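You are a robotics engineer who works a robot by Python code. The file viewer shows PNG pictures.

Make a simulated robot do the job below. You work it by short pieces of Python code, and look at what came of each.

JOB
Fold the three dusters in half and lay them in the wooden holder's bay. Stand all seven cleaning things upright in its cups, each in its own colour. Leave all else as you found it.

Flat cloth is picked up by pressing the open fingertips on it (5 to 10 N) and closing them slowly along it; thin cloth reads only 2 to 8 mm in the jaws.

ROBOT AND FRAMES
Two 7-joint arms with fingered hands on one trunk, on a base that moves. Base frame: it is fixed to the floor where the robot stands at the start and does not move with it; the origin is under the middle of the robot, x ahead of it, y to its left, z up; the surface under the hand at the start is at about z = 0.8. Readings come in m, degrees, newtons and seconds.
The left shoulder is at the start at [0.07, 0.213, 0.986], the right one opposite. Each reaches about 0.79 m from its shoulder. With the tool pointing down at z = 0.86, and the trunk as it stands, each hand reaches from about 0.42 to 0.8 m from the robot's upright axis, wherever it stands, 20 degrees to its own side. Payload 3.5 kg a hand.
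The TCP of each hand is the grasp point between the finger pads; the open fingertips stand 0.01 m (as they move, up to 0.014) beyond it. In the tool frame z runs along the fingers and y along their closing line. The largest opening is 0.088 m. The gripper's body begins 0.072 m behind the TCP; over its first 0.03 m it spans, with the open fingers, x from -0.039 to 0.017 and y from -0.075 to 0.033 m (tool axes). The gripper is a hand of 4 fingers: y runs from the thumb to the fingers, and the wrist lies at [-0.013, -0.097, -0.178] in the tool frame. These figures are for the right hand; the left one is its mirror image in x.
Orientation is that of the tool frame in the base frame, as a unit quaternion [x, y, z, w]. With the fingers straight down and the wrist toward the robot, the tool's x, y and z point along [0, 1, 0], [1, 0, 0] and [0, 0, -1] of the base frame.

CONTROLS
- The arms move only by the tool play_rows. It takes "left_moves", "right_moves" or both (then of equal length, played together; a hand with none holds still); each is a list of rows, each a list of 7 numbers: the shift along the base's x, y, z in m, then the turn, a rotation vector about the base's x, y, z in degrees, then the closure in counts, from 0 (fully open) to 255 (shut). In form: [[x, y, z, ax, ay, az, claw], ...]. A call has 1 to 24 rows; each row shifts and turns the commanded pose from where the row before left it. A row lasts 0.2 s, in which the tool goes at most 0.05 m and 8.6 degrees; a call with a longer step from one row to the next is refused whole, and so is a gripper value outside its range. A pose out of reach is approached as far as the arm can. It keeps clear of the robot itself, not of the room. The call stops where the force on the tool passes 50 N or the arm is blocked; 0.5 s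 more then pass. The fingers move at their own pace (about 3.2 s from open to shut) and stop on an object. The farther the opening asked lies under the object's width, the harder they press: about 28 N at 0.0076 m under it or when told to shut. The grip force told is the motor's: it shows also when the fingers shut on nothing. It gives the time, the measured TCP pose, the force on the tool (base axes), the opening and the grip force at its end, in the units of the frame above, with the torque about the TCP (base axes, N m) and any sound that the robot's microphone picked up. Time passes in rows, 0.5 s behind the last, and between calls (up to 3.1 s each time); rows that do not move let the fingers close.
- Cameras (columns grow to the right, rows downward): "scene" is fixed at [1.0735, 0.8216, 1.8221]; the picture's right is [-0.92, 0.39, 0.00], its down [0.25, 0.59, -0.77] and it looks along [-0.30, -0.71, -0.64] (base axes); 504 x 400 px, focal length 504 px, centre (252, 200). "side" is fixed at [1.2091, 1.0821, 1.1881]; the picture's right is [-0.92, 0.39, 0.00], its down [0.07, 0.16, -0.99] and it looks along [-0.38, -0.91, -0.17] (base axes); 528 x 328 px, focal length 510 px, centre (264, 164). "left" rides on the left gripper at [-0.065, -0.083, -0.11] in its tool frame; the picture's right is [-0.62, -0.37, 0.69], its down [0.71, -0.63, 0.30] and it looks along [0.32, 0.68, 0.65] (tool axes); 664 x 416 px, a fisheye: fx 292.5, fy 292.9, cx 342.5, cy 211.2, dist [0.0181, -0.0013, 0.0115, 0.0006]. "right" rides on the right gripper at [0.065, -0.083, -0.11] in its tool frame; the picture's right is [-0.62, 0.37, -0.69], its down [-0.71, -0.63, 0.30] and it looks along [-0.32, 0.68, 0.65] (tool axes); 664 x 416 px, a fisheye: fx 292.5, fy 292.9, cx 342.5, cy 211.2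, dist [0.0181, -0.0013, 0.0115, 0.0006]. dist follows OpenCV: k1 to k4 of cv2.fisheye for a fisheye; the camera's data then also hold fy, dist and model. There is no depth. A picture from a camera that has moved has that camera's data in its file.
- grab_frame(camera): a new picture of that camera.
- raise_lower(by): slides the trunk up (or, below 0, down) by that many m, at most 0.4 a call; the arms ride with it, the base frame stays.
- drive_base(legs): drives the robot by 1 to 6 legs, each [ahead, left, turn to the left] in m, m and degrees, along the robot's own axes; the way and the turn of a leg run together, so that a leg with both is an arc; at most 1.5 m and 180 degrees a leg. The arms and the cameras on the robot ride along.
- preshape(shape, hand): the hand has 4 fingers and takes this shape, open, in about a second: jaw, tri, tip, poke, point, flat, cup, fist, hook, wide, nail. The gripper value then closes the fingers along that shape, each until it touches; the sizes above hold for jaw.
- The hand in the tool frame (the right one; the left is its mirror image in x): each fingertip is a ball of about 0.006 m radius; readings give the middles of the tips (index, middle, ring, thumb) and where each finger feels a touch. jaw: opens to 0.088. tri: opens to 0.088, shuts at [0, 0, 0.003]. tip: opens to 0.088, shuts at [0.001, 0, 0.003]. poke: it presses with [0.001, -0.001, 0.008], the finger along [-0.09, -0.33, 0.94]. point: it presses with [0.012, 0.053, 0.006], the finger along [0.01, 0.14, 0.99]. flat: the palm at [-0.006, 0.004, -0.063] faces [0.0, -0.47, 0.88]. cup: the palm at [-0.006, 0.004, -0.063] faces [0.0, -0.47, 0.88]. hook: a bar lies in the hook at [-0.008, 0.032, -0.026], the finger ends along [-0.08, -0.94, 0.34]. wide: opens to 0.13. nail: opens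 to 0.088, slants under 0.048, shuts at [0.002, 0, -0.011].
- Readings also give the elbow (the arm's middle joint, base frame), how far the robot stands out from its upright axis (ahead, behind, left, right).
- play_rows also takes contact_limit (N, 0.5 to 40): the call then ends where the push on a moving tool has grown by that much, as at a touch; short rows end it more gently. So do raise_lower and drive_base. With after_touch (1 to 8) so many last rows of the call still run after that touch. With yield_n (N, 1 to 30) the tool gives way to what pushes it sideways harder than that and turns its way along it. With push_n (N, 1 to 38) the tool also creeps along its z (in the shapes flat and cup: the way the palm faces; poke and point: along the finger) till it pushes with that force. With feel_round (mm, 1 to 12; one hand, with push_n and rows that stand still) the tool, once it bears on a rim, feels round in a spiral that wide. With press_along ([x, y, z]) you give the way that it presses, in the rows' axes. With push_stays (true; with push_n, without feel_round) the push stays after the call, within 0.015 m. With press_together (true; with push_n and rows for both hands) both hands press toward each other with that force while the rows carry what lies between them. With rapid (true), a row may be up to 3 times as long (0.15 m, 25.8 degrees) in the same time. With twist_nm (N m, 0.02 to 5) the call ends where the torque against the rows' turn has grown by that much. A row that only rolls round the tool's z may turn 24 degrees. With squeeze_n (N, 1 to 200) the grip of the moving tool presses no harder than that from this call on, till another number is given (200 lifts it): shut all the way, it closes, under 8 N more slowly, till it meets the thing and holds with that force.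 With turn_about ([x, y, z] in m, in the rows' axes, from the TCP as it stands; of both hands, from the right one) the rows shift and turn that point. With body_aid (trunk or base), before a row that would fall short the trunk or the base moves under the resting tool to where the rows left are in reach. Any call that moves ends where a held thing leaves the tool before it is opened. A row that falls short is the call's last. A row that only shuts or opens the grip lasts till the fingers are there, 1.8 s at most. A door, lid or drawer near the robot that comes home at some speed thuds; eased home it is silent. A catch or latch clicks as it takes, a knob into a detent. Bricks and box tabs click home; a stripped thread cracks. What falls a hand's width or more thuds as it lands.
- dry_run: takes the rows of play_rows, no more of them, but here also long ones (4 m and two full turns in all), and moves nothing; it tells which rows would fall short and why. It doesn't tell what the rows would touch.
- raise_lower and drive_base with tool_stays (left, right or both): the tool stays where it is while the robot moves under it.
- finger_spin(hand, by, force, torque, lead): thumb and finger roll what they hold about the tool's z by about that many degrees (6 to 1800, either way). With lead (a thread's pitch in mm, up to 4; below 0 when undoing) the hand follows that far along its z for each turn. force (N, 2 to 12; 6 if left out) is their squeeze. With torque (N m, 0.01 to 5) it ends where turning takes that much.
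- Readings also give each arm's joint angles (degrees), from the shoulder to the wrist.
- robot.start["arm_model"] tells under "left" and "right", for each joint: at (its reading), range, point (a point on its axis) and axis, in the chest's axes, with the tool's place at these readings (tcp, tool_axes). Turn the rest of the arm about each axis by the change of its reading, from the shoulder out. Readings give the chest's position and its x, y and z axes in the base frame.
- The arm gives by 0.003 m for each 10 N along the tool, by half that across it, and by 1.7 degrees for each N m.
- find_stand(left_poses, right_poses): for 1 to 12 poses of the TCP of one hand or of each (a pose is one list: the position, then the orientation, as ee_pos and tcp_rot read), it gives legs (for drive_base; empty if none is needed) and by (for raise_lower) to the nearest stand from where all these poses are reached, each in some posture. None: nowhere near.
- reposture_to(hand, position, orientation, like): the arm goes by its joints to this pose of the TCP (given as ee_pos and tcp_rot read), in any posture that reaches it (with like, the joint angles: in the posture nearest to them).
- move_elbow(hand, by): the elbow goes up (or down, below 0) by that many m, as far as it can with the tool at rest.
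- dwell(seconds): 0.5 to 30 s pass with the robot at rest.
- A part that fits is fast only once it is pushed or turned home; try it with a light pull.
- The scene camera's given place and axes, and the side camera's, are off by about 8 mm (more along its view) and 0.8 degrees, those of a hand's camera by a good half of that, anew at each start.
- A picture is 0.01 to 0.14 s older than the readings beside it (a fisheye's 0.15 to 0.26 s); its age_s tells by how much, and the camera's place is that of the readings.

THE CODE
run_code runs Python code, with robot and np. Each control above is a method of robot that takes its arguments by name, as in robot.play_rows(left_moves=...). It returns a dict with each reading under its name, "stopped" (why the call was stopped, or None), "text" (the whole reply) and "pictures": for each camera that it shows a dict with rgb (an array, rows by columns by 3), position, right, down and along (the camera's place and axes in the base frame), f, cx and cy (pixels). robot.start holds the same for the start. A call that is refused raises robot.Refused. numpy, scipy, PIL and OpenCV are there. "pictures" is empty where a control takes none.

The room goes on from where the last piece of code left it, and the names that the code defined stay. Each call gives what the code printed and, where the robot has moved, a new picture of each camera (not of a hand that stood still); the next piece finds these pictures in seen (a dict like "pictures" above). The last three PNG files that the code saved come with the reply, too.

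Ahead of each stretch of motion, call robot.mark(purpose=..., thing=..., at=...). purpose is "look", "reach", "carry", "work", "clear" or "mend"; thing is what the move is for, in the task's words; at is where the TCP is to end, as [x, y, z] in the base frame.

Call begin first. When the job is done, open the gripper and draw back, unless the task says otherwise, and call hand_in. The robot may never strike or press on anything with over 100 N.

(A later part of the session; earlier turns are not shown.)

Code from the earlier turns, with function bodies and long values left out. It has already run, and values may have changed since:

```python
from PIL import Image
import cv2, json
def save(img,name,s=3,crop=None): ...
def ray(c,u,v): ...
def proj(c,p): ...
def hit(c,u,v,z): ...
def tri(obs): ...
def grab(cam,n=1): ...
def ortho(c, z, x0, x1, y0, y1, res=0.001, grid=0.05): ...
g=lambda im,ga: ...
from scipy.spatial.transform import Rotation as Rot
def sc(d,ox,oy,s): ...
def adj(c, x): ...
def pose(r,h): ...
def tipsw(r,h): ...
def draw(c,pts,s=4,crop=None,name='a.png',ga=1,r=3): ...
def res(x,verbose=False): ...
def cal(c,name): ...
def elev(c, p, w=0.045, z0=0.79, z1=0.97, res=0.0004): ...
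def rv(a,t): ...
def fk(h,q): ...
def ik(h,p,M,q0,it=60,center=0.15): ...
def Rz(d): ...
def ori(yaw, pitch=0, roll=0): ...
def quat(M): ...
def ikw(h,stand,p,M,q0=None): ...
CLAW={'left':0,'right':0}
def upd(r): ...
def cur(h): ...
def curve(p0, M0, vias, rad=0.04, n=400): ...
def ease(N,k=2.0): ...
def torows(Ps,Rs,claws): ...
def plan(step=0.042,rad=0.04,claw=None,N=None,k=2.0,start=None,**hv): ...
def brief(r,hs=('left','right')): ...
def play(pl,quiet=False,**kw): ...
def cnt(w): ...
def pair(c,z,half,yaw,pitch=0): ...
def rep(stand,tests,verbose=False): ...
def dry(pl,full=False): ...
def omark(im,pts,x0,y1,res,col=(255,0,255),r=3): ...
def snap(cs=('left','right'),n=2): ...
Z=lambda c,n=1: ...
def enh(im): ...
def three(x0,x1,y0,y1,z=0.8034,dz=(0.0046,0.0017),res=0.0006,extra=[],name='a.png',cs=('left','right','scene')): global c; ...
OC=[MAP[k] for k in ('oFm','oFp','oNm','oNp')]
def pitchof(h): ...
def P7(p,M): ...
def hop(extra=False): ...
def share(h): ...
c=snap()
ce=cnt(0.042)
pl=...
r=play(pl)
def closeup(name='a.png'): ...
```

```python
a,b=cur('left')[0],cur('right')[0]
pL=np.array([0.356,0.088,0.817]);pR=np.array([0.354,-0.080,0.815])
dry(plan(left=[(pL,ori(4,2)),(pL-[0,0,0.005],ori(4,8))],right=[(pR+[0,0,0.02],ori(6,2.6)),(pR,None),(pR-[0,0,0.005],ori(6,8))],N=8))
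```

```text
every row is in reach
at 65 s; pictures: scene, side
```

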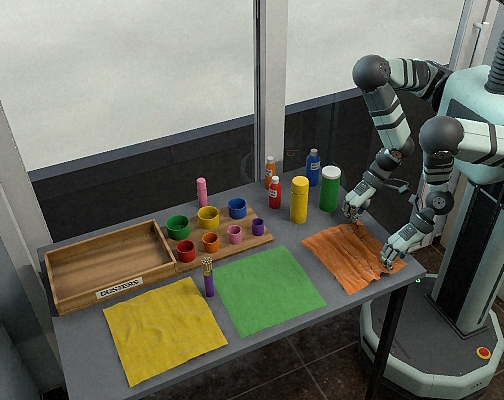

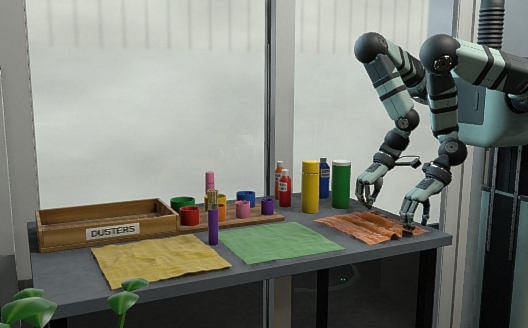

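```python
robot.mark(purpose='mend',thing='pinch the orange duster edge anew',at=[0.355,0.004,0.812])
cr=cnt(0.040)
p1=plan(left=[(a+[0.001,-0.001,0],ori(4,2.0))],right=[(pR+[0,0,0.024],ori(6,2.7))],N=6)
for row in p1['left_moves']: row[6]=ce
for row in p1['right_moves']: row[6]=cr
p2=plan(start={'left':(a+[0.001,-0.001,0],ori(4,2.0)),'right':(pR+[0,0,0.024],ori(6,2.7))},left=[(pL,None)],right=[(pR,None)],N=3)
for row in p2['left_moves']: row[6]=ce
for row in p2['right_moves']: row[6]=cr
play({k:p1[k]+p2[k] for k in p1},quiet=True)
r=play({'left_moves':Z(ce,7),'right_moves':Z(cr,7)},push_n=10,squeeze_n=10)
print(share('left'),share('right'),pitchof('left'),pitchof('right'),r['left_fingertips'],r['right_fingertips'])
c=snap();closeup()
```

```text
t 68.5 stopped None base [0.0029, 0.0016, 0.1] chest z 1.1569
left [0.356, 0.0877, 0.8136] F [0.0, -0.6, 10.3] T [-0.01, 0.27, 0.04] w 0.042 gf 0.0 q [109.1, -14.8, 38.3, 134.5, 69.9, 43.3, 63.4]
right [0.3538, -0.079, 0.8114] F [0.3, -0.2, 8.6] T [0.02, 0.21, 0.01] w 0.04 gf 0.0 q [107.5, -10.8, 37.8, 135.5, 67.3, 52.1, 51.1]
  left_mean force : [0.1, -0.29, 7.7]
  right_mean force : [0.01, -0.27, 7.91]
  right_touch : [None, None, None, [0.0027, -0.0288, 0.0089]]
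  left joints allow a turn about the tool's z of : [10.0, 0.0]
  right joints allow a turn about the tool's z of : [0.0, 0.0]
(-0.0265, 10.3) (-0.0248, 8.6) (np.float64(1.7861930379902657), np.float64(0.1014172238710571)) (np.float64(2.7766100198324803), np.float64(0.3411853953914197)) [[-0.0054, 0.0269, 0.003], [0.0097, 0.0266, 0.0025], [0.0232, 0.0274, 0.0006], [-0.0002, -0.0279, 0.0023]] [[0.0049, 0.0262, 0.0031], [-0.0086, 0.0264, 0.003], [-0.0234, 0.0264, -0.0003], [-0.0002, -0.0256, 0.0024]]
at 69 s; pictures: scene, right, left, side, a.png
```

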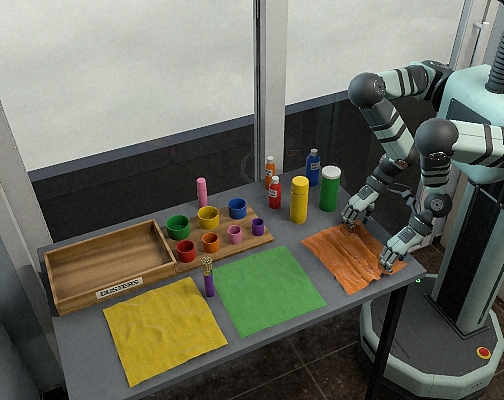

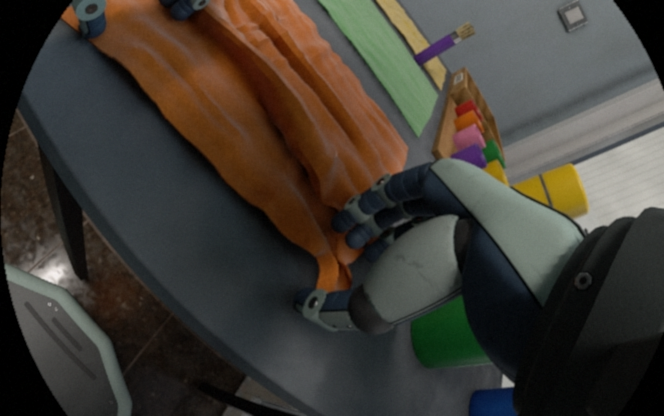

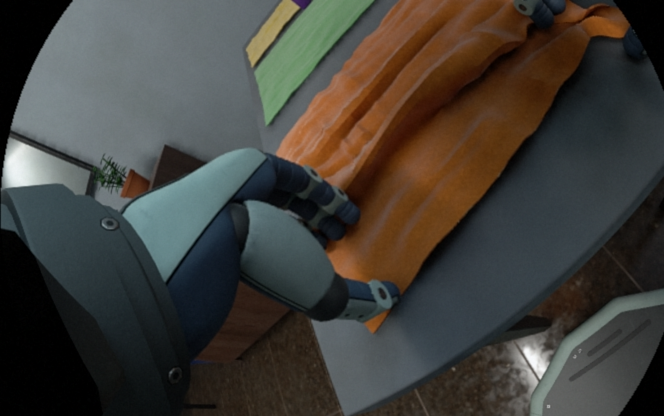

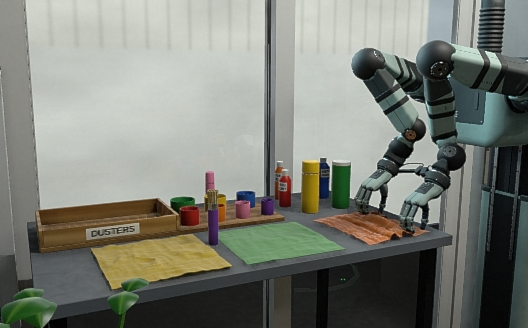

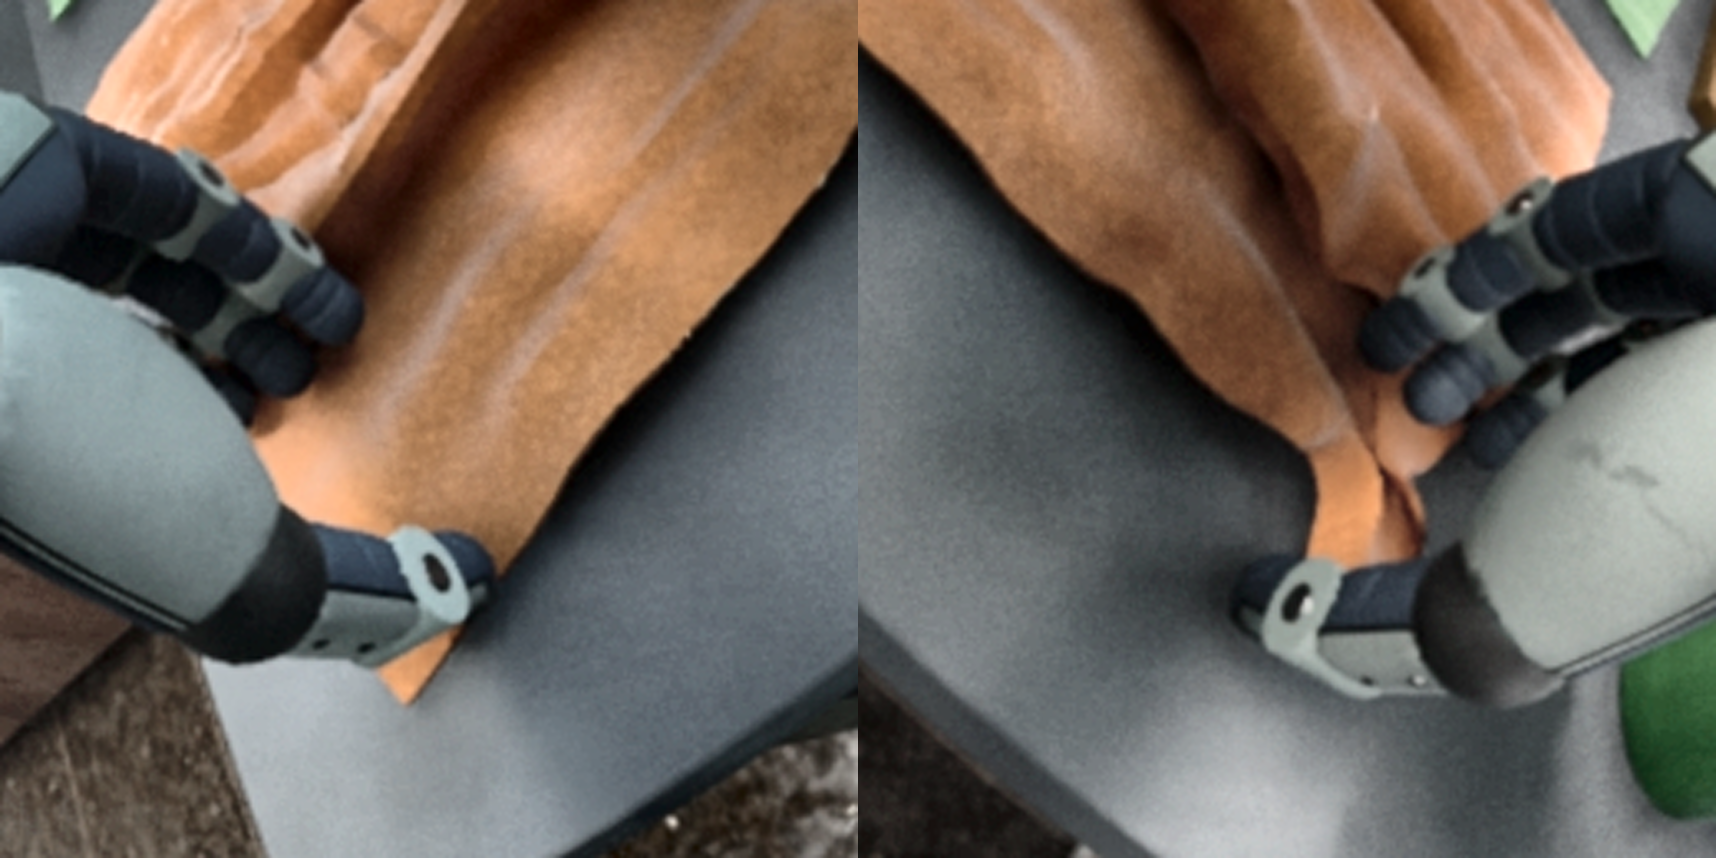

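```python
robot.mark(purpose='work',thing='pinch the orange duster at its near edge',at=[0.355,0.004,0.812])
def pitchvec(h,d):
    # turn that raises the fingers' side by d degrees
    M=cur(h)[1];f=M[:,1].copy();f[2]=0;f/=np.linalg.norm(f);ax=np.cross(f,[0,0,1.]);return list(ax*d)
def closerows(h,ws,w0,p0,pnow,dz=-0.0003,pre=2):
    rows=[];p=pnow
    if pre:
        rows.append([0,0,0]+pitchvec(h,p0-p)+[float(CLAW[h])]);rows+=Z(CLAW[h],pre-1);p=p0
    for w in ws:
        pn=min(p0*(w0+0.012)/(max(w,0.003)+0.012),8.0)
        rows.append([0,0,dz]+pitchvec(h,pn-p)+[float(min(255,cnt(w)))]);p=pn
    return [[float(x) for x in r_] for r_ in rows],p
rl,PL=closerows('left',[0.037,0.032,0.027],0.042,1.35,2.05)
rr,PR=closerows('right',[0.035,0.030,0.025],0.040,2.2,2.7)
r=play({'left_moves':rl,'right_moves':rr},push_n=10)
print(share('left'),share('right'),pitchof('left'),pitchof('right'),r['left_fingertips'],r['right_fingertips'])
```

```text
t 70.0 stopped None base [0.0028, 0.0016, 0.1] chest z 1.1571
left [0.3524, 0.0871, 0.813] F [-9.3, -1.4, 14.5] T [-0.02, 0.46, 0.03] w 0.0292 gf 8.9 q [109.3, -13.8, 38.7, 134.5, 68.6, 42.9, 61.3]
right [0.3547, -0.0797, 0.8093] F [1.2, 0.5, 3.6] T [0.04, -0.08, 0.03] w 0.025 gf 7.9 q [106.9, -11.4, 37.2, 134.9, 67.7, 52.6, 51.3]
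  left joints allow a turn about the tool's z of : [10.0, 0.0]
  right joints allow a turn about the tool's z of : [0.0, 0.0]
(-0.0258, 14.6) (0.0201, 3.5) (np.float64(0.8937690027913783), np.float64(0.05136527622223869)) (np.float64(3.4060964314470423), np.float64(-0.025877043339756014)) [[-0.0052, 0.0134, 0.002], [0.009, 0.0182, 0.0029], [0.0237, 0.0178, 0.0008], [-0.0005, -0.0234, 0.0016]] [[0.0044, 0.0149, 0.0017], [-0.0088, 0.0181, 0.0018], [-0.0234, 0.0169, 0.0005], [0.0011, -0.0086, -0.0004]]
at 70 s; pictures: scene, right, left, side
```

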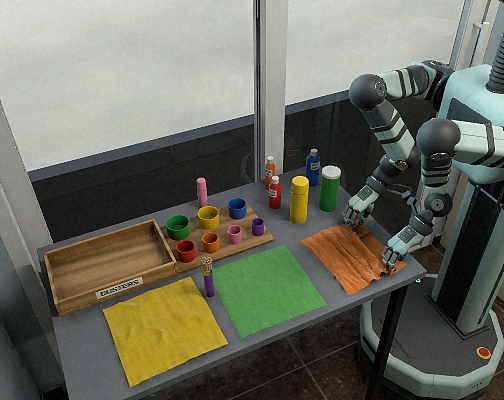

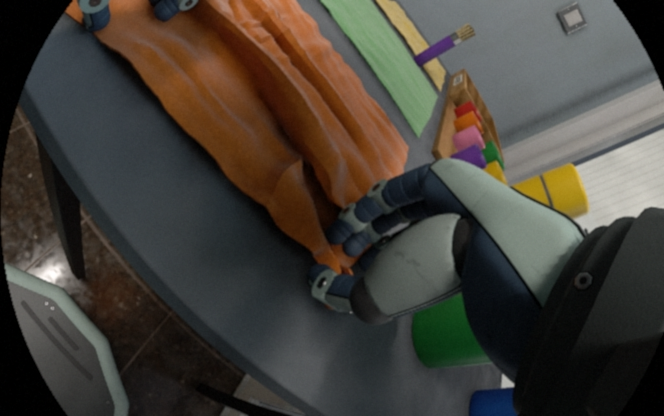

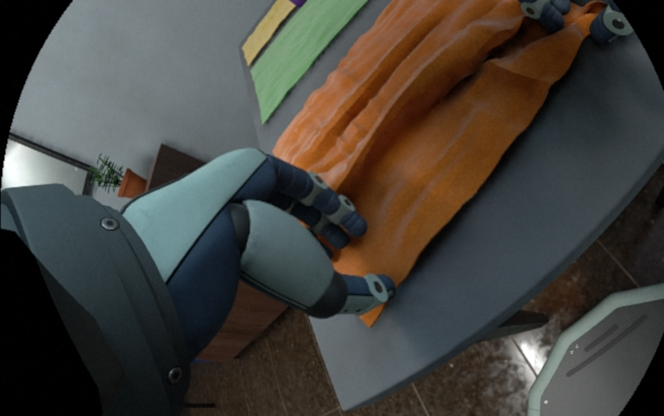

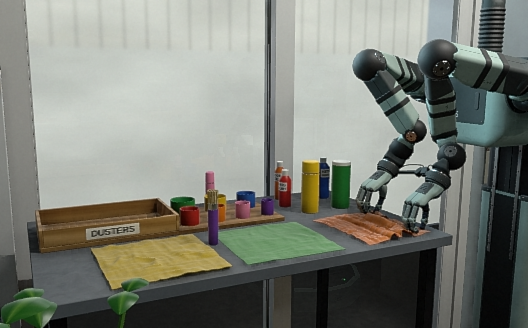

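```python
c=snap();closeup()
```

```text
at 70 s; pictures: a.png
```

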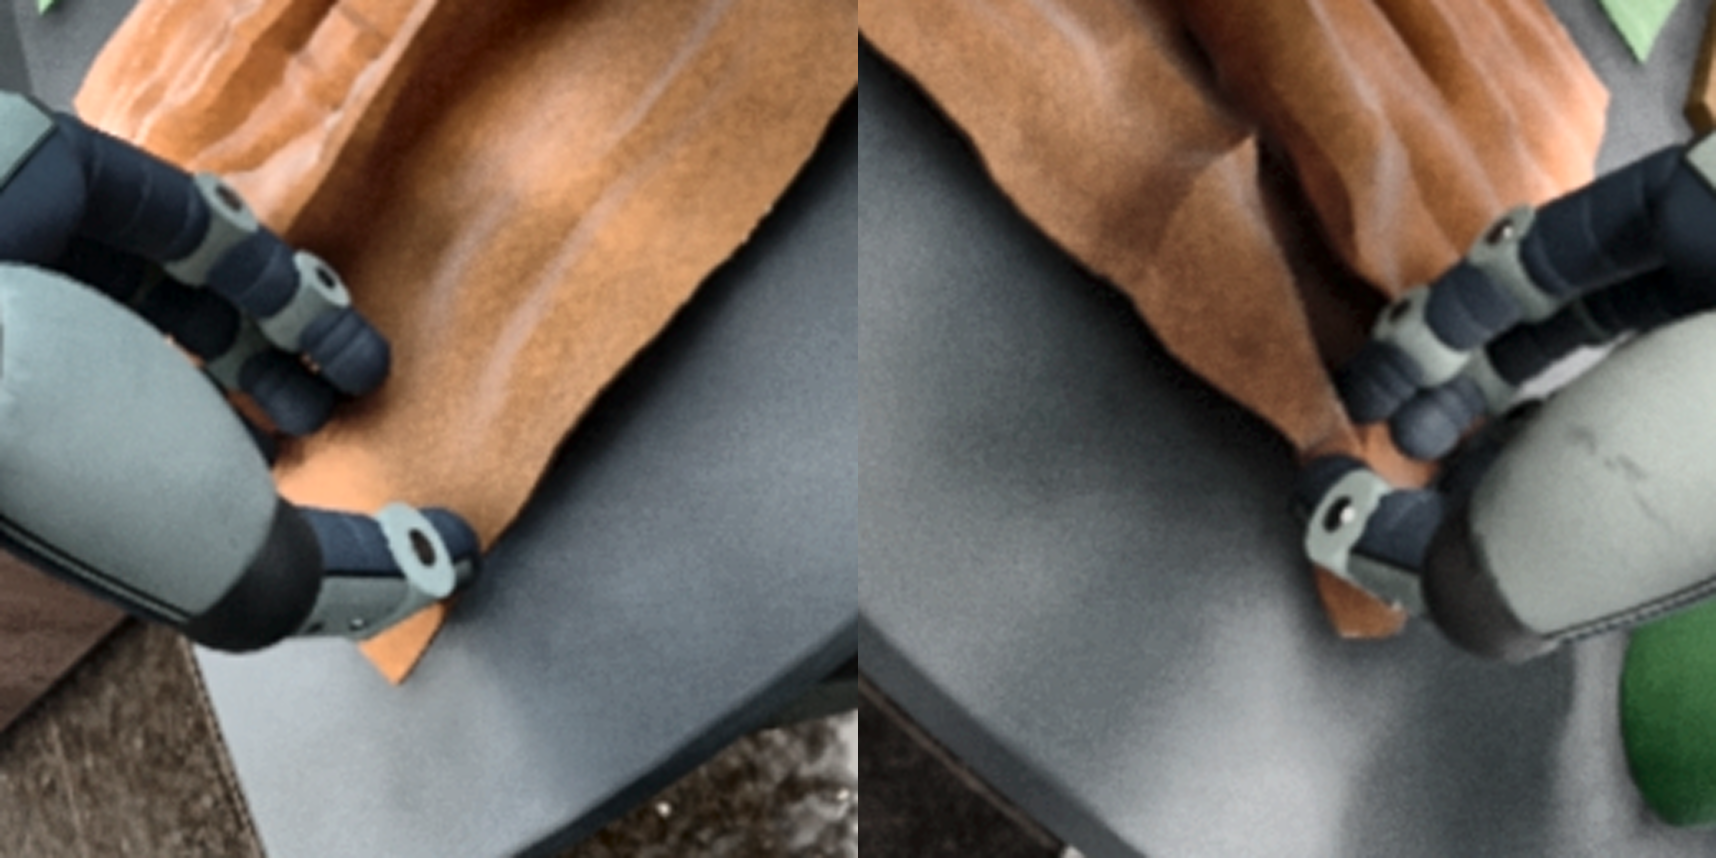

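```python
rr,PR=closerows('right',[0.02,0.015,0.01,0.005,0.0],0.040,2.2,PR,dz=-0.0002,pre=0)
cl=CLAW['left']
rl=[[0,0,0]+pitchvec('left',-0.7)+[cl] for i in range(3)]+Z(cl,2)
rl=[[float(x) for x in q] for q in rl]
r=play({'left_moves':rl,'right_moves':rr},push_n=8)
print(share('left'),share('right'),pitchof('left'),pitchof('right'),r['left_fingertips'],r['right_fingertips'])
```

```text
t 71.5 stopped stopped in row 3 (left hand): the held thing left the tool; the commanded pose is now the measured one base [0.0029, 0.0016, 0.1] chest z 1.1567
left [0.3548, 0.0872, 0.8134] F [-0.7, 0.5, 1.5] T [0.0, 0.04, -0.01] w 0.0272 gf 0.1 q [109.9, -12.9, 39.0, 134.8, 67.8, 42.6, 60.1]
right [0.3576, -0.0797, 0.8101] F [0.2, 0.0, 1.2] T [0.03, -0.01, 0.02] w 0.014 gf 9.6 q [107.0, -12.4, 37.0, 135.2, 69.0, 53.1, 54.0]
  left joints allow a turn about the tool's z of : [10.0, 0.0]
  right joints allow a turn about the tool's z of : [0.0, 0.0]
  stopped in row 3 (left hand) : the held thing left the tool; the commanded pose is now the measured one
(-0.0226, 1.5) (0.0088, 1.2) (np.float64(0.24009392223734943), np.float64(-0.08919060256839607)) (np.float64(3.917140836805762), np.float64(0.4433509237335506)) [[-0.0047, 0.0196, 0.0028], [0.0092, 0.0188, 0.0033], [0.0235, 0.0196, -0.0001], [-0.0004, -0.0207, 0.0032]] [[0.0043, 0.0089, 0.0021], [-0.0094, 0.0128, 0.0011], [-0.0237, 0.0096, 0.0002], [0.0012, -0.0034, 0.0002]]
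at 72 s; pictures: scene, right, side
```

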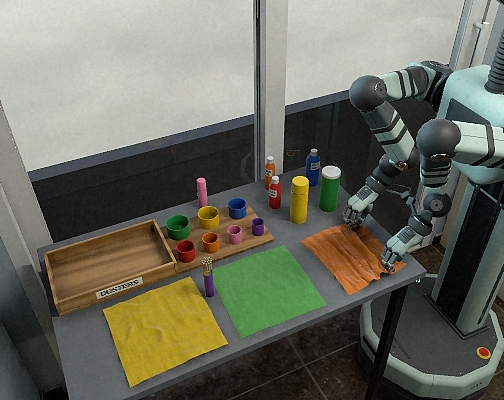

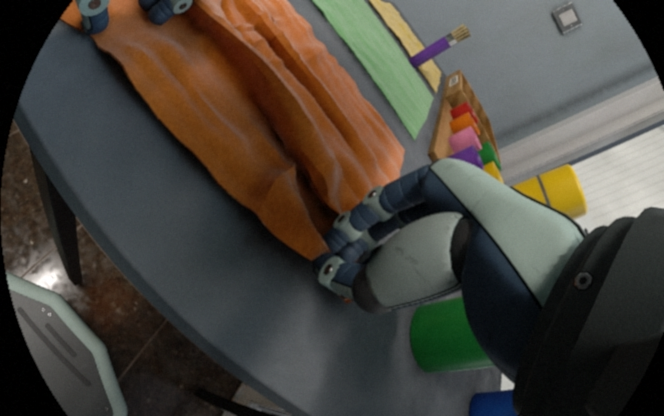

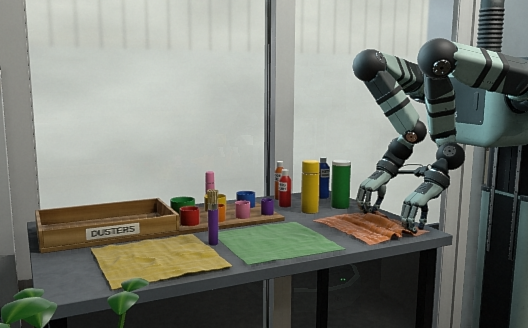

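```python
c=snap();closeup()
```

```text
at 72 s; pictures: a.png
```

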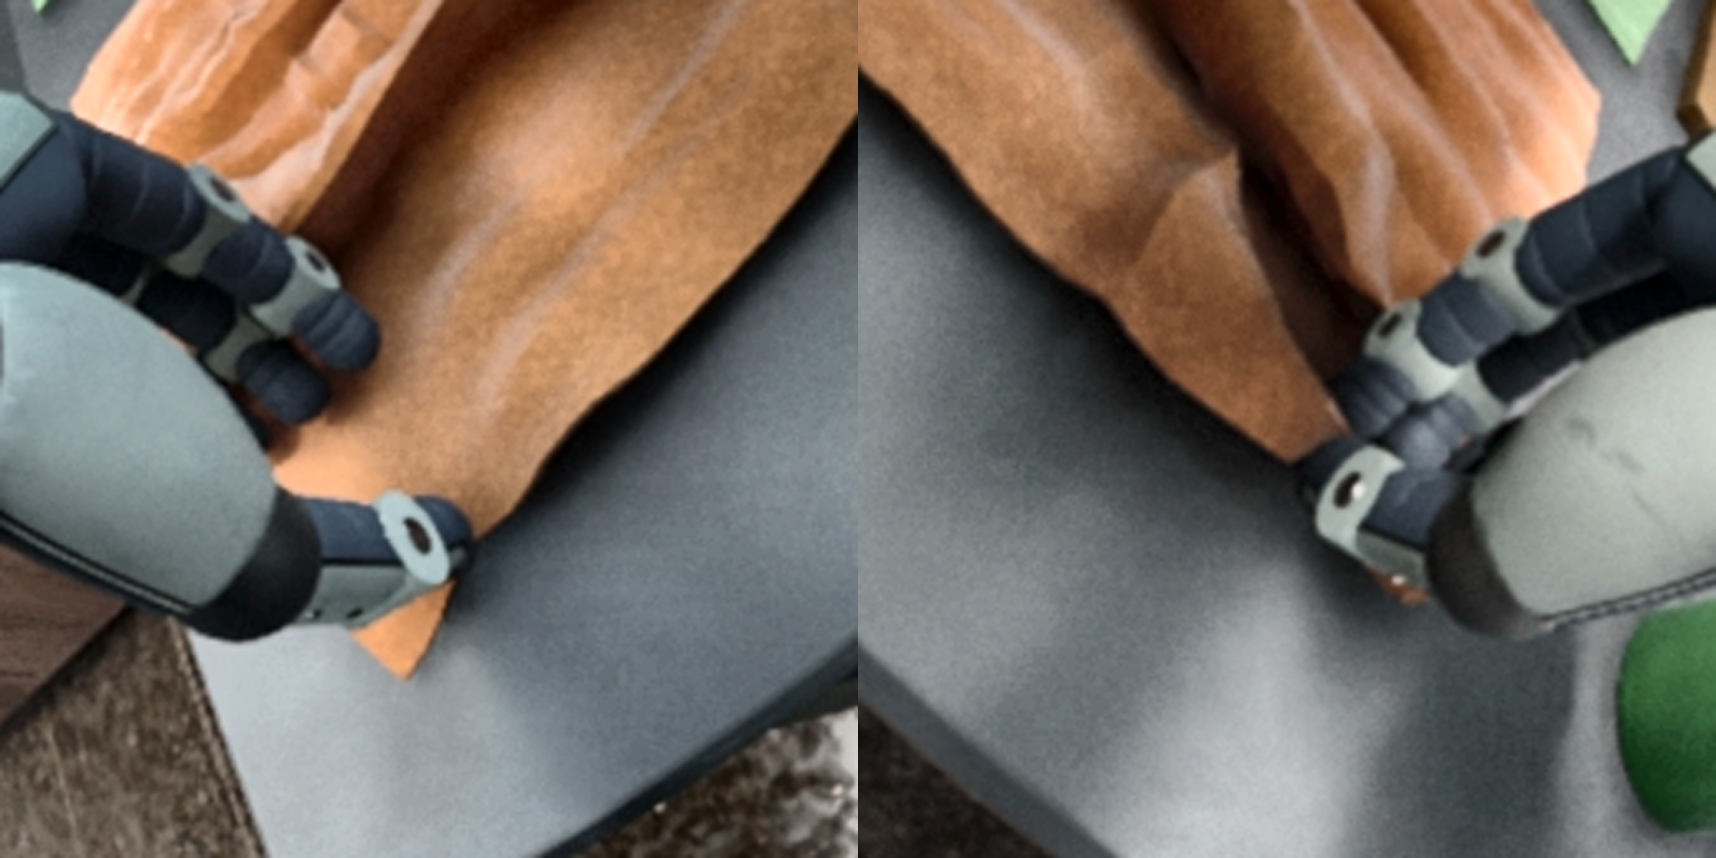

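```python
for bx in (-0.1,-0.14,-0.18):
    t={'p45':{'left':([0.278,0.088,0.80],ori(3,45)),'right':([0.29,-0.08,0.81],ori(5,45))},'p60':{'left':([0.278,0.088,0.80],ori(3,60))},'v':{'left':([0.29,0.088,0.812],ori(3,0)),'right':([0.295,-0.08,0.82],ori(5,4))},
       'up':{'left':([0.33,0.088,1.08],ori(3,40)),'right':([0.34,-0.08,1.08],ori(5,40))}}
    rep((bx,0,0,1.157),t,bx==-0.14)
print(robot.find_stand(left_poses=[P7(np.array([0.278,0.088,0.80]),ori(3,45))],right_poses=[P7(np.array([0.295,-0.08,0.82]),ori(5,4))])['text'])
```

```text
(-0.1, 0, 0, 1.157) p45l:0(!0.052) p45r:0(!0.022) p60l:0(!0.125) vl:16 vr:14 upl:0(!0.044) upr:0(!0.043)
p45 left [ 76.  11.  39. 116.  23. 115. -17.] 0.012 elbow [0.21 0.25 1.06]
p45 right [ 88.  -2.  19. 118.   1. 111. -18.] 0.0 elbow [ 0.22 -0.19  1.12]
p60 left [ 73.  -1.  24. 107.   8. 115. -16.] 0.078 elbow [0.2  0.2  1.05]
v left [107.   7.  43. 120.  56.  40.  22.] 0.0 elbow [0.22 0.23 1.22]
v right [111.   5.  37. 123.  46.  45.  14.] 0.0 elbow [ 0.21 -0.22  1.24]
up left [153. -16.  45. 142.  75.  38.  69.] 0.0 elbow [0.07 0.11 1.4 ]
up right [150.  -7.  42. 141.  69.  49.  54.] 0.0 elbow [ 0.09 -0.16  1.4 ]
(-0.14, 0, 0, 1.157) p45l:0(!0.012) p45r:3 p60l:0(!0.078) vl:23 vr:21 upl:2 upr:2
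(-0.18, 0, 0, 1.157) p45l:4 p45r:11 p60l:0(!0.037) vl:31 vr:28 upl:11 upr:11
legs: [[-0.15, 0.0, 0.0]]
by: 0.0
at 72 s; pictures: scene, side
```

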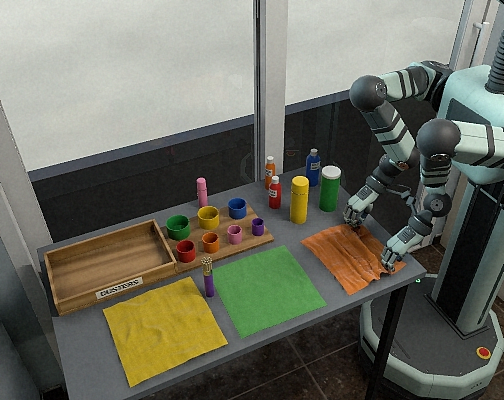

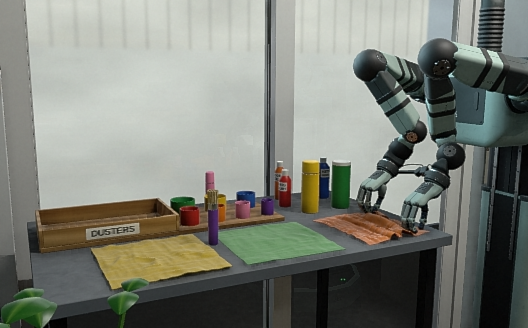

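```python
CLAW['left']=cnt(0.027)
r=play({'right_moves':Z(255,2)},squeeze_n=14);print(r['right_fingertips'])
robot.mark(purpose='mend',thing='room to draw the orange duster over the table rim',at=[0.356,0.004,0.812])
r=upd(robot.drive_base(legs=[[-0.17,0,0]],tool_stays='both'));brief(r)
c=snap();closeup()
```

```text
t 72.7 stopped None base [0.0029, 0.0016, 0.1] chest z 1.157
right [0.357, -0.0796, 0.8109] F [0.3, -0.3, 2.1] T [0.01, -0.02, 0.02] w 0.0064 gf 13.7 q [107.0, -12.5, 37.0, 135.3, 69.2, 53.1, 54.2]
  left_mean force : [-0.08, 0.0, 1.4]
  right_mean force : [0.36, -0.2, 1.39]
  right joints allow a turn about the tool's z of : [0.0, 0.0]
[[0.0047, 0.009, 0.0027], [-0.0089, 0.0088, 0.0019], [-0.0228, 0.0065, -0.0001], [0.0015, -0.0036, 0.001]]
t 76.9 stopped None base [-0.1683, -0.0003, -0.1] chest z 1.1582
left [0.3553, 0.0875, 0.8135] F [-0.3, 0.2, 1.7] T [0.01, 0.0, 0.01] w 0.0276 gf 0.1 q [110.3, 3.7, 34.6, 102.3, 38.8, 27.1, 7.8]
right [0.3567, -0.0798, 0.8111] F [-0.7, 0.4, 3.9] T [0.0, -0.02, -0.01] w 0.0056 gf 13.5 q [110.0, 6.0, 32.0, 104.5, 28.6, 33.3, -5.0]
at 77 s; pictures: scene, right, side, a.png
```

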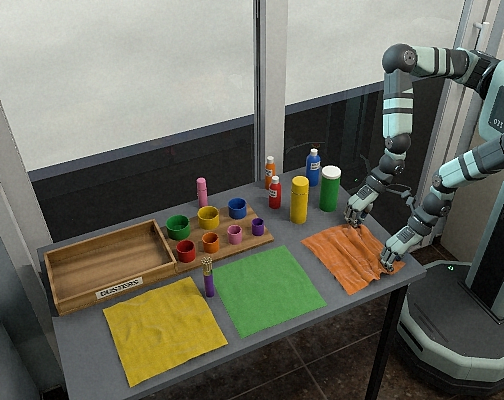

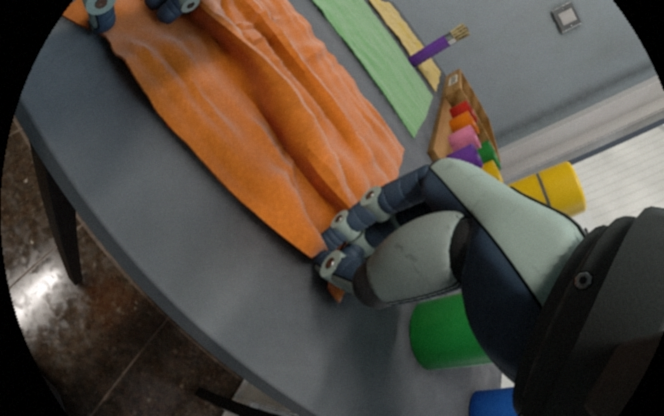

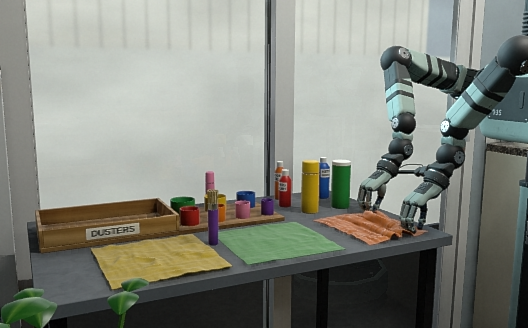

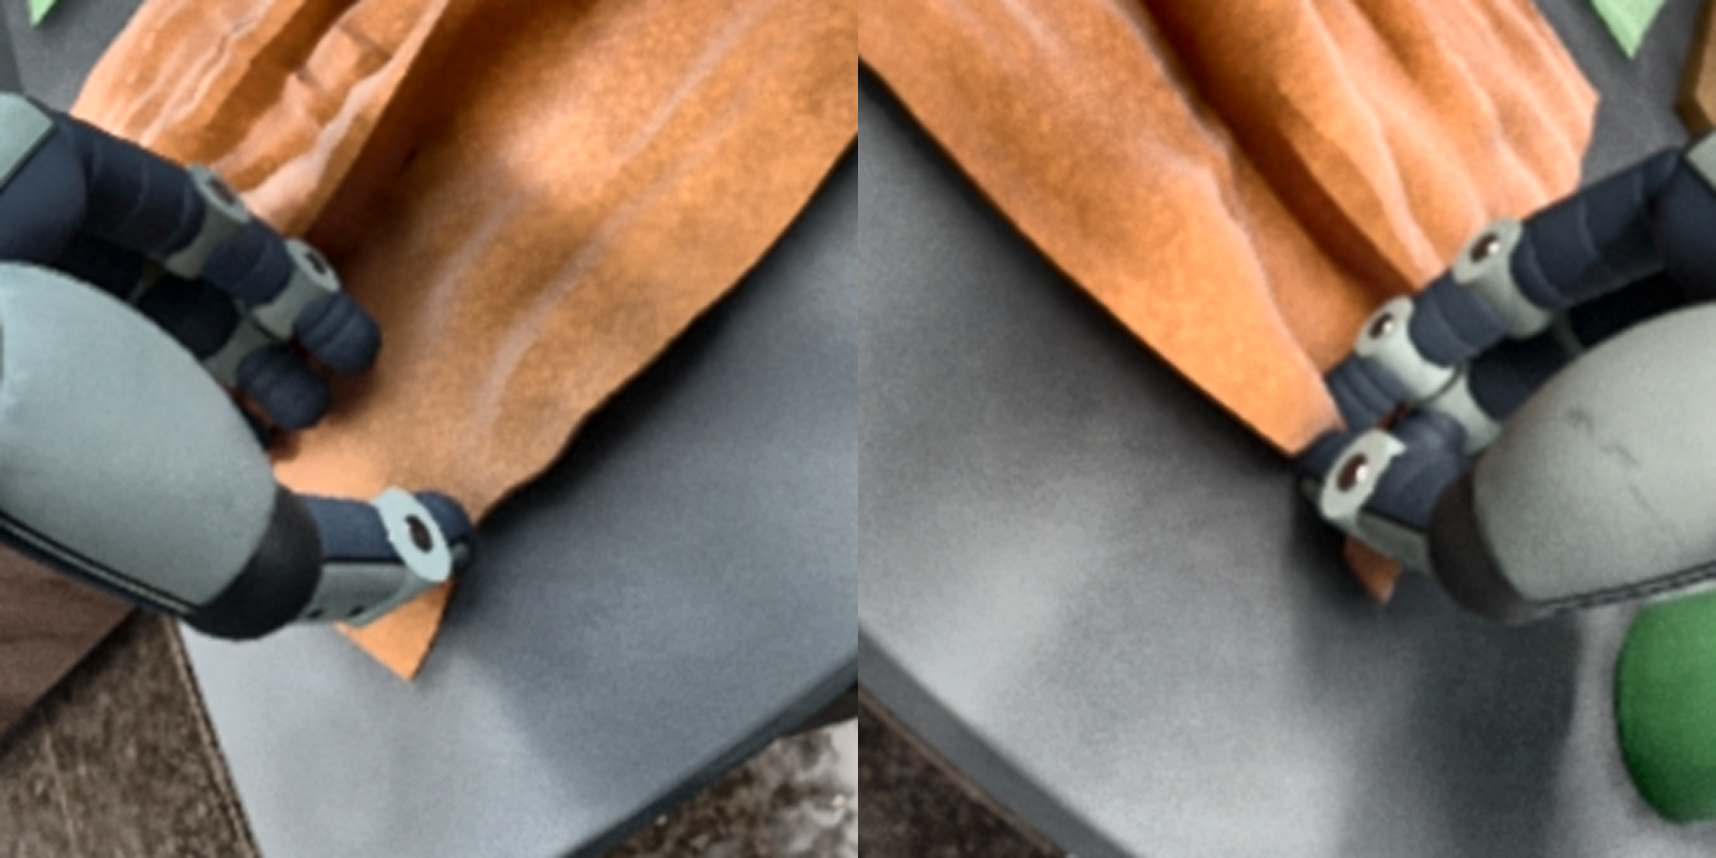

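```python
robot.mark(purpose='work',thing='draw the orange duster edge over the table rim',at=[0.29,0.004,0.815])
cl=CLAW['left']
d=np.diff(ease(7))*0.066
rl=[[0,0,-0.001]+pitchvec('left',-3.0)+[cl]]+[[-x,0,0,0,0,0,cl] for x in d]
rr=[[0,0,0.004,0,0,0,255]]+[[-x,0,0.012*x/0.066,0,0,0,255] for x in d]
fl=lambda rows:[[float(x) for x in q] for q in rows]
r=play({'left_moves':fl(rl),'right_moves':fl(rr)})
```

```text
t 78.9 stopped None base [-0.1683, -0.0003, -0.1] chest z 1.1583
left [0.2918, 0.0865, 0.815] F [2.7, -0.5, 4.3] T [0.07, -0.13, -0.01] w 0.0268 gf 0.1 q [112.7, 2.9, 36.2, 115.2, 44.6, 31.8, 18.2]
right [0.291, -0.0798, 0.8273] F [0.3, -0.1, 0.1] T [0.01, 0.04, 0.0] w 0.0056 gf 13.8 q [114.1, 4.7, 34.6, 120.1, 38.5, 41.9, 8.4]
  left joints allow a turn about the tool's z of : [210.0, -50.0]
  right joints allow a turn about the tool's z of : [40.0, -190.0]
at 79 s; pictures: scene, right, left, side
```

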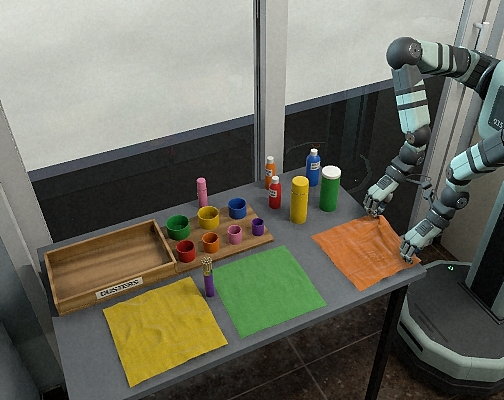

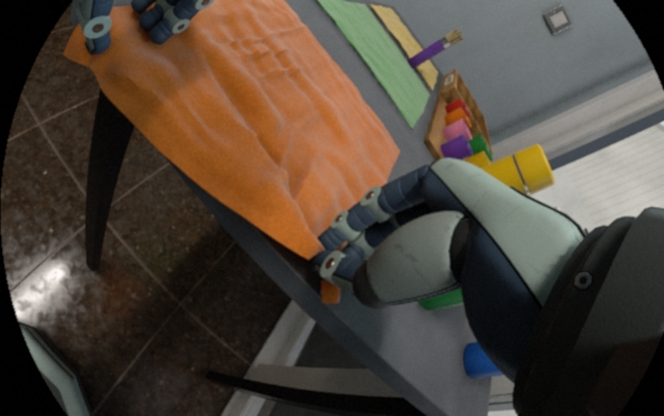

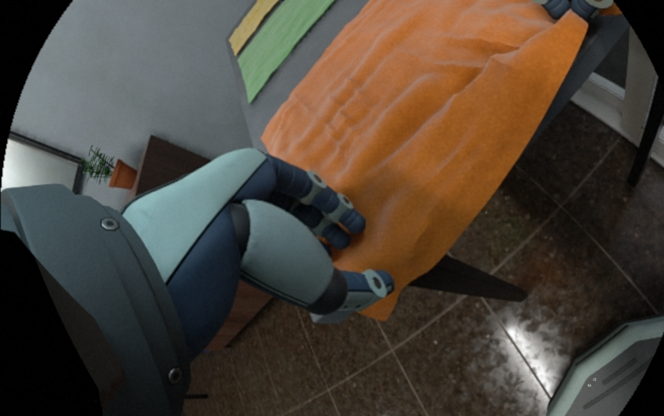

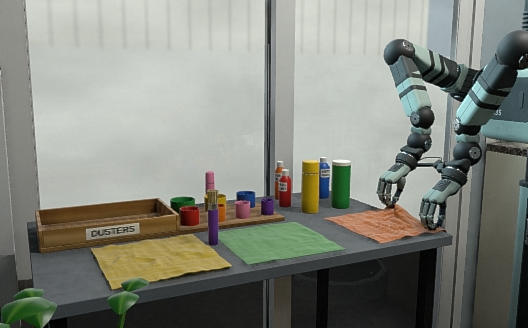

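```python
three(0.22,0.57,-0.16,0.2,extra=OC,name='b.png');closeup()
save(grab('side',3)['rgb'],'c.png',8,(340,180,470,260))
```

```text
at 79 s; pictures: b.png, a.png, c.png
```

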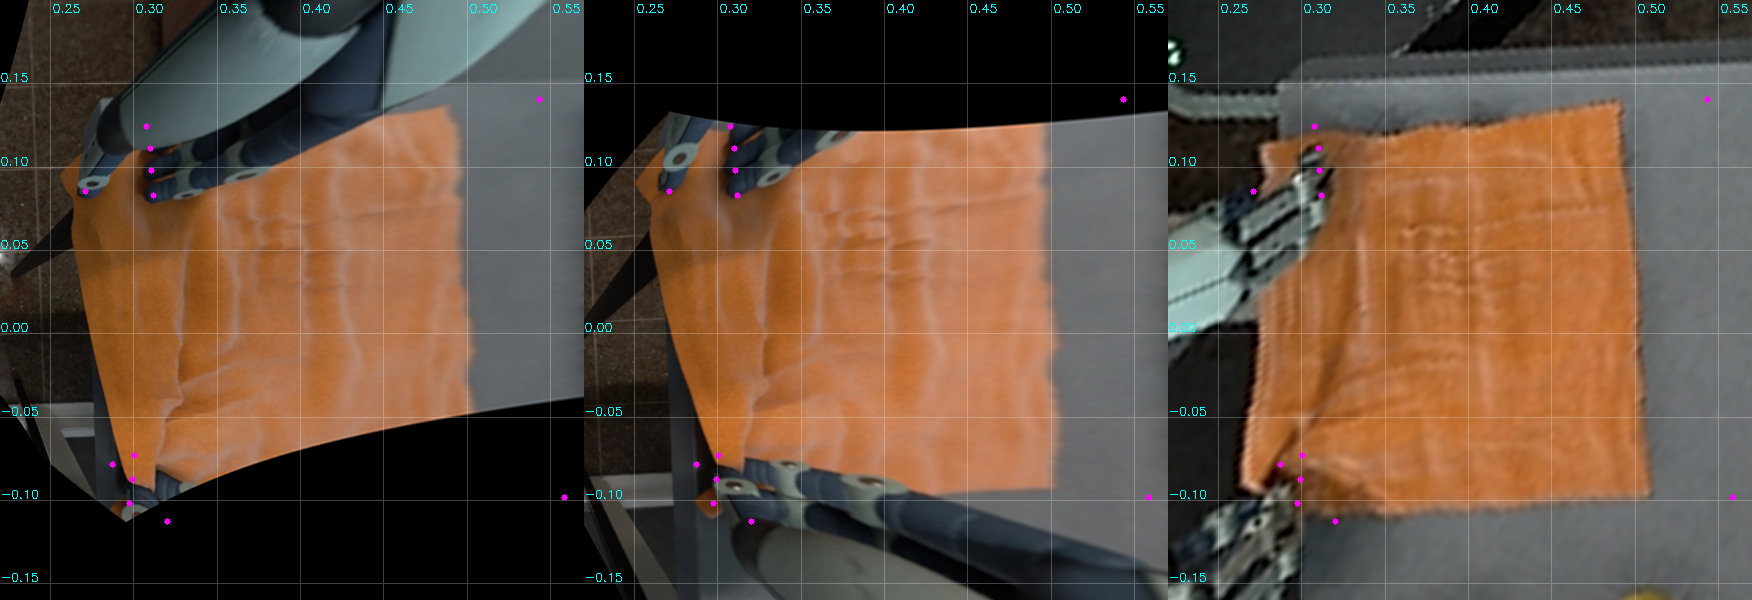

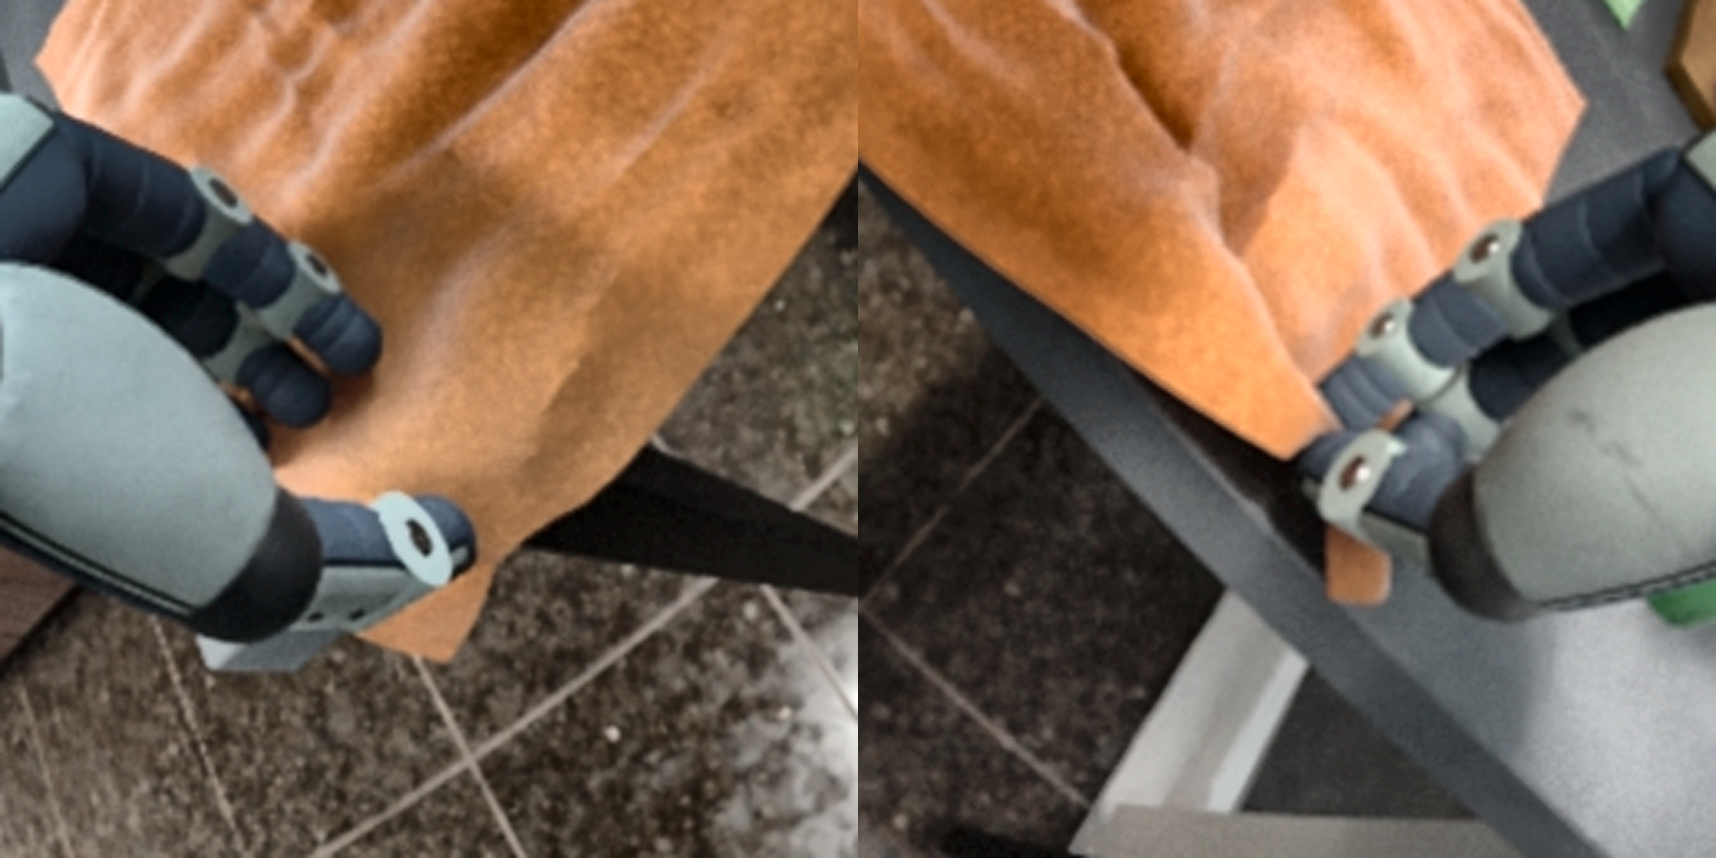

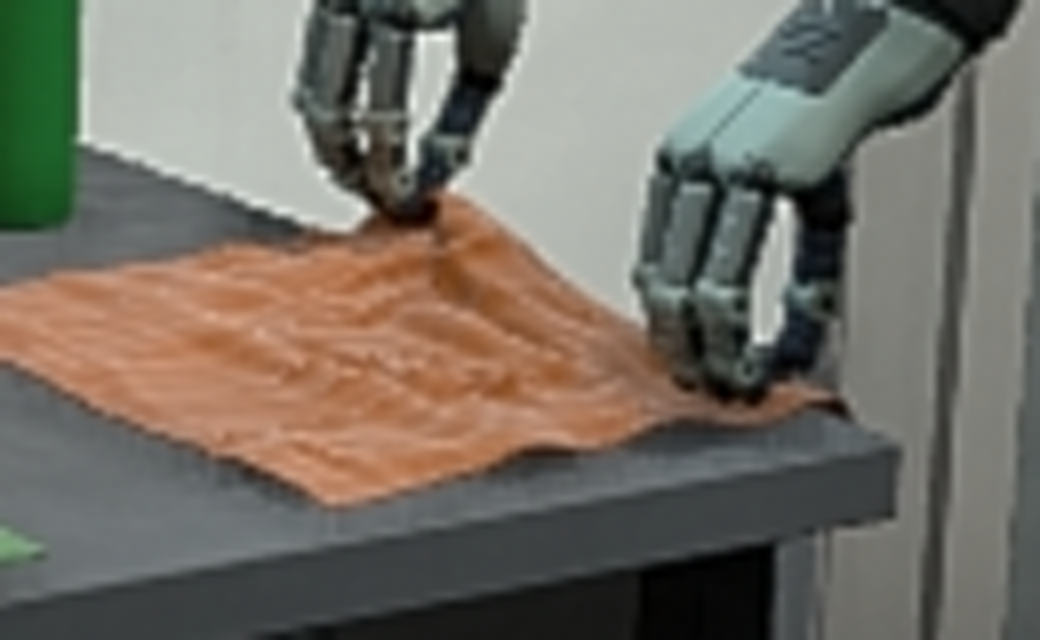

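```python
def fpose(F,span,pitch,yaw):
    M=ori(yaw,pitch);return np.array(F)-M[:,1]*span/2-M[:,2]*0.003,M
def keyrows(h,keys,start=None,sp0=None):
    # keys: (n rows, F, span, pitch, yaw); interpolates the fingers' tip, span and pitch
    p,M=start or cur(h)
    sp=sp0;pit=np.degrees(np.arcsin(M[2,1]));yw=np.degrees(np.arctan2(M[1,1],M[0,1]));F=p+M[:,1]*sp/2+M[:,2]*0.003
    prev=np.r_[F,sp,pit,yw];Ps=[p];Ms=[M];cl=[]
    for n,F,s_,pi_,y_ in keys:
        k=np.r_[F,s_,pi_,y_]
        for i in range(1,n+1):
            v=prev+(k-prev)*i/n;a_,b_=fpose(v[:3],v[3],v[4],v[5]);Ps.append(a_);Ms.append(b_);cl.append(float(np.clip(cnt(v[3]-0.012),0,255)))
        prev=k
    return torows(np.array(Ps),Rot.from_matrix(Ms),cl)
p,M=cur('left');F0=p+M[:,1]*0.0195+M[:,2]*0.003;print(F0,pitchof('left'))
y0=F0[1]
rows=keyrows('left',[(1,[F0[0]-0.008,y0,F0[2]],0.039,-3,3),(6,[0.303,y0,0.8165],0.068,8,3),(5,[0.302,y0,0.817],0.064,42,3),(4,[0.302,y0,0.817],0.045,45,3)],sp0=0.039)
for q in rows[:1]: q[6]=CLAW['left']
r=dry({'left_moves':rows})
if 'every row' in r['text']:
    robot.mark(purpose='reach',thing='overhanging edge of the orange duster',at=[0.284,0.087,0.803])
    r=play({'left_moves':rows});print(tipsw(r,'left'))
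```

```text
[0.3112 0.0877 0.8114] (np.float64(-1.8658302693368702), np.float64(-0.024306196301463318))
left hand would fall short: row 10, 11, 12 (row 10: joint 2, 5 at its end (1 is at the shoulder); short by 0.004 m and 7.0 degrees; another posture of the arm reaches the last pose; with body_aid the robot looks for a place from which the rows are in reach)
at 79 s; pictures: scene, side
```

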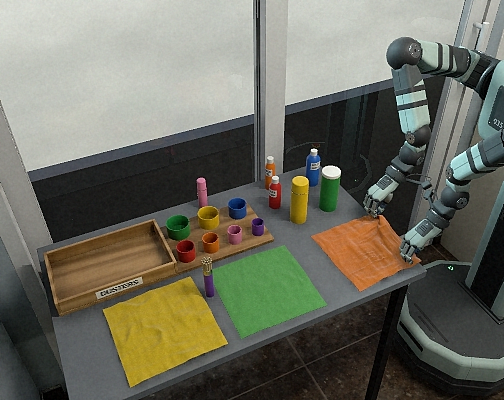

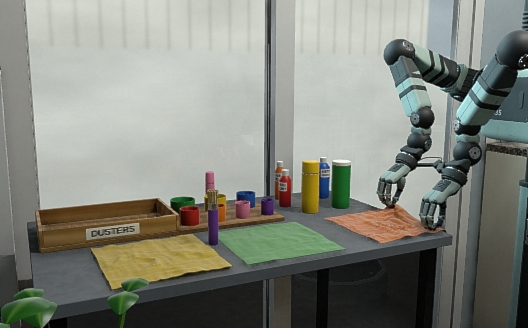

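```python
c=snap();closeup()
save(grab('side',3)['rgb'],'c.png',8,(370,190,500,270))
```

```text
at 79 s; pictures: a.png, c.png
```

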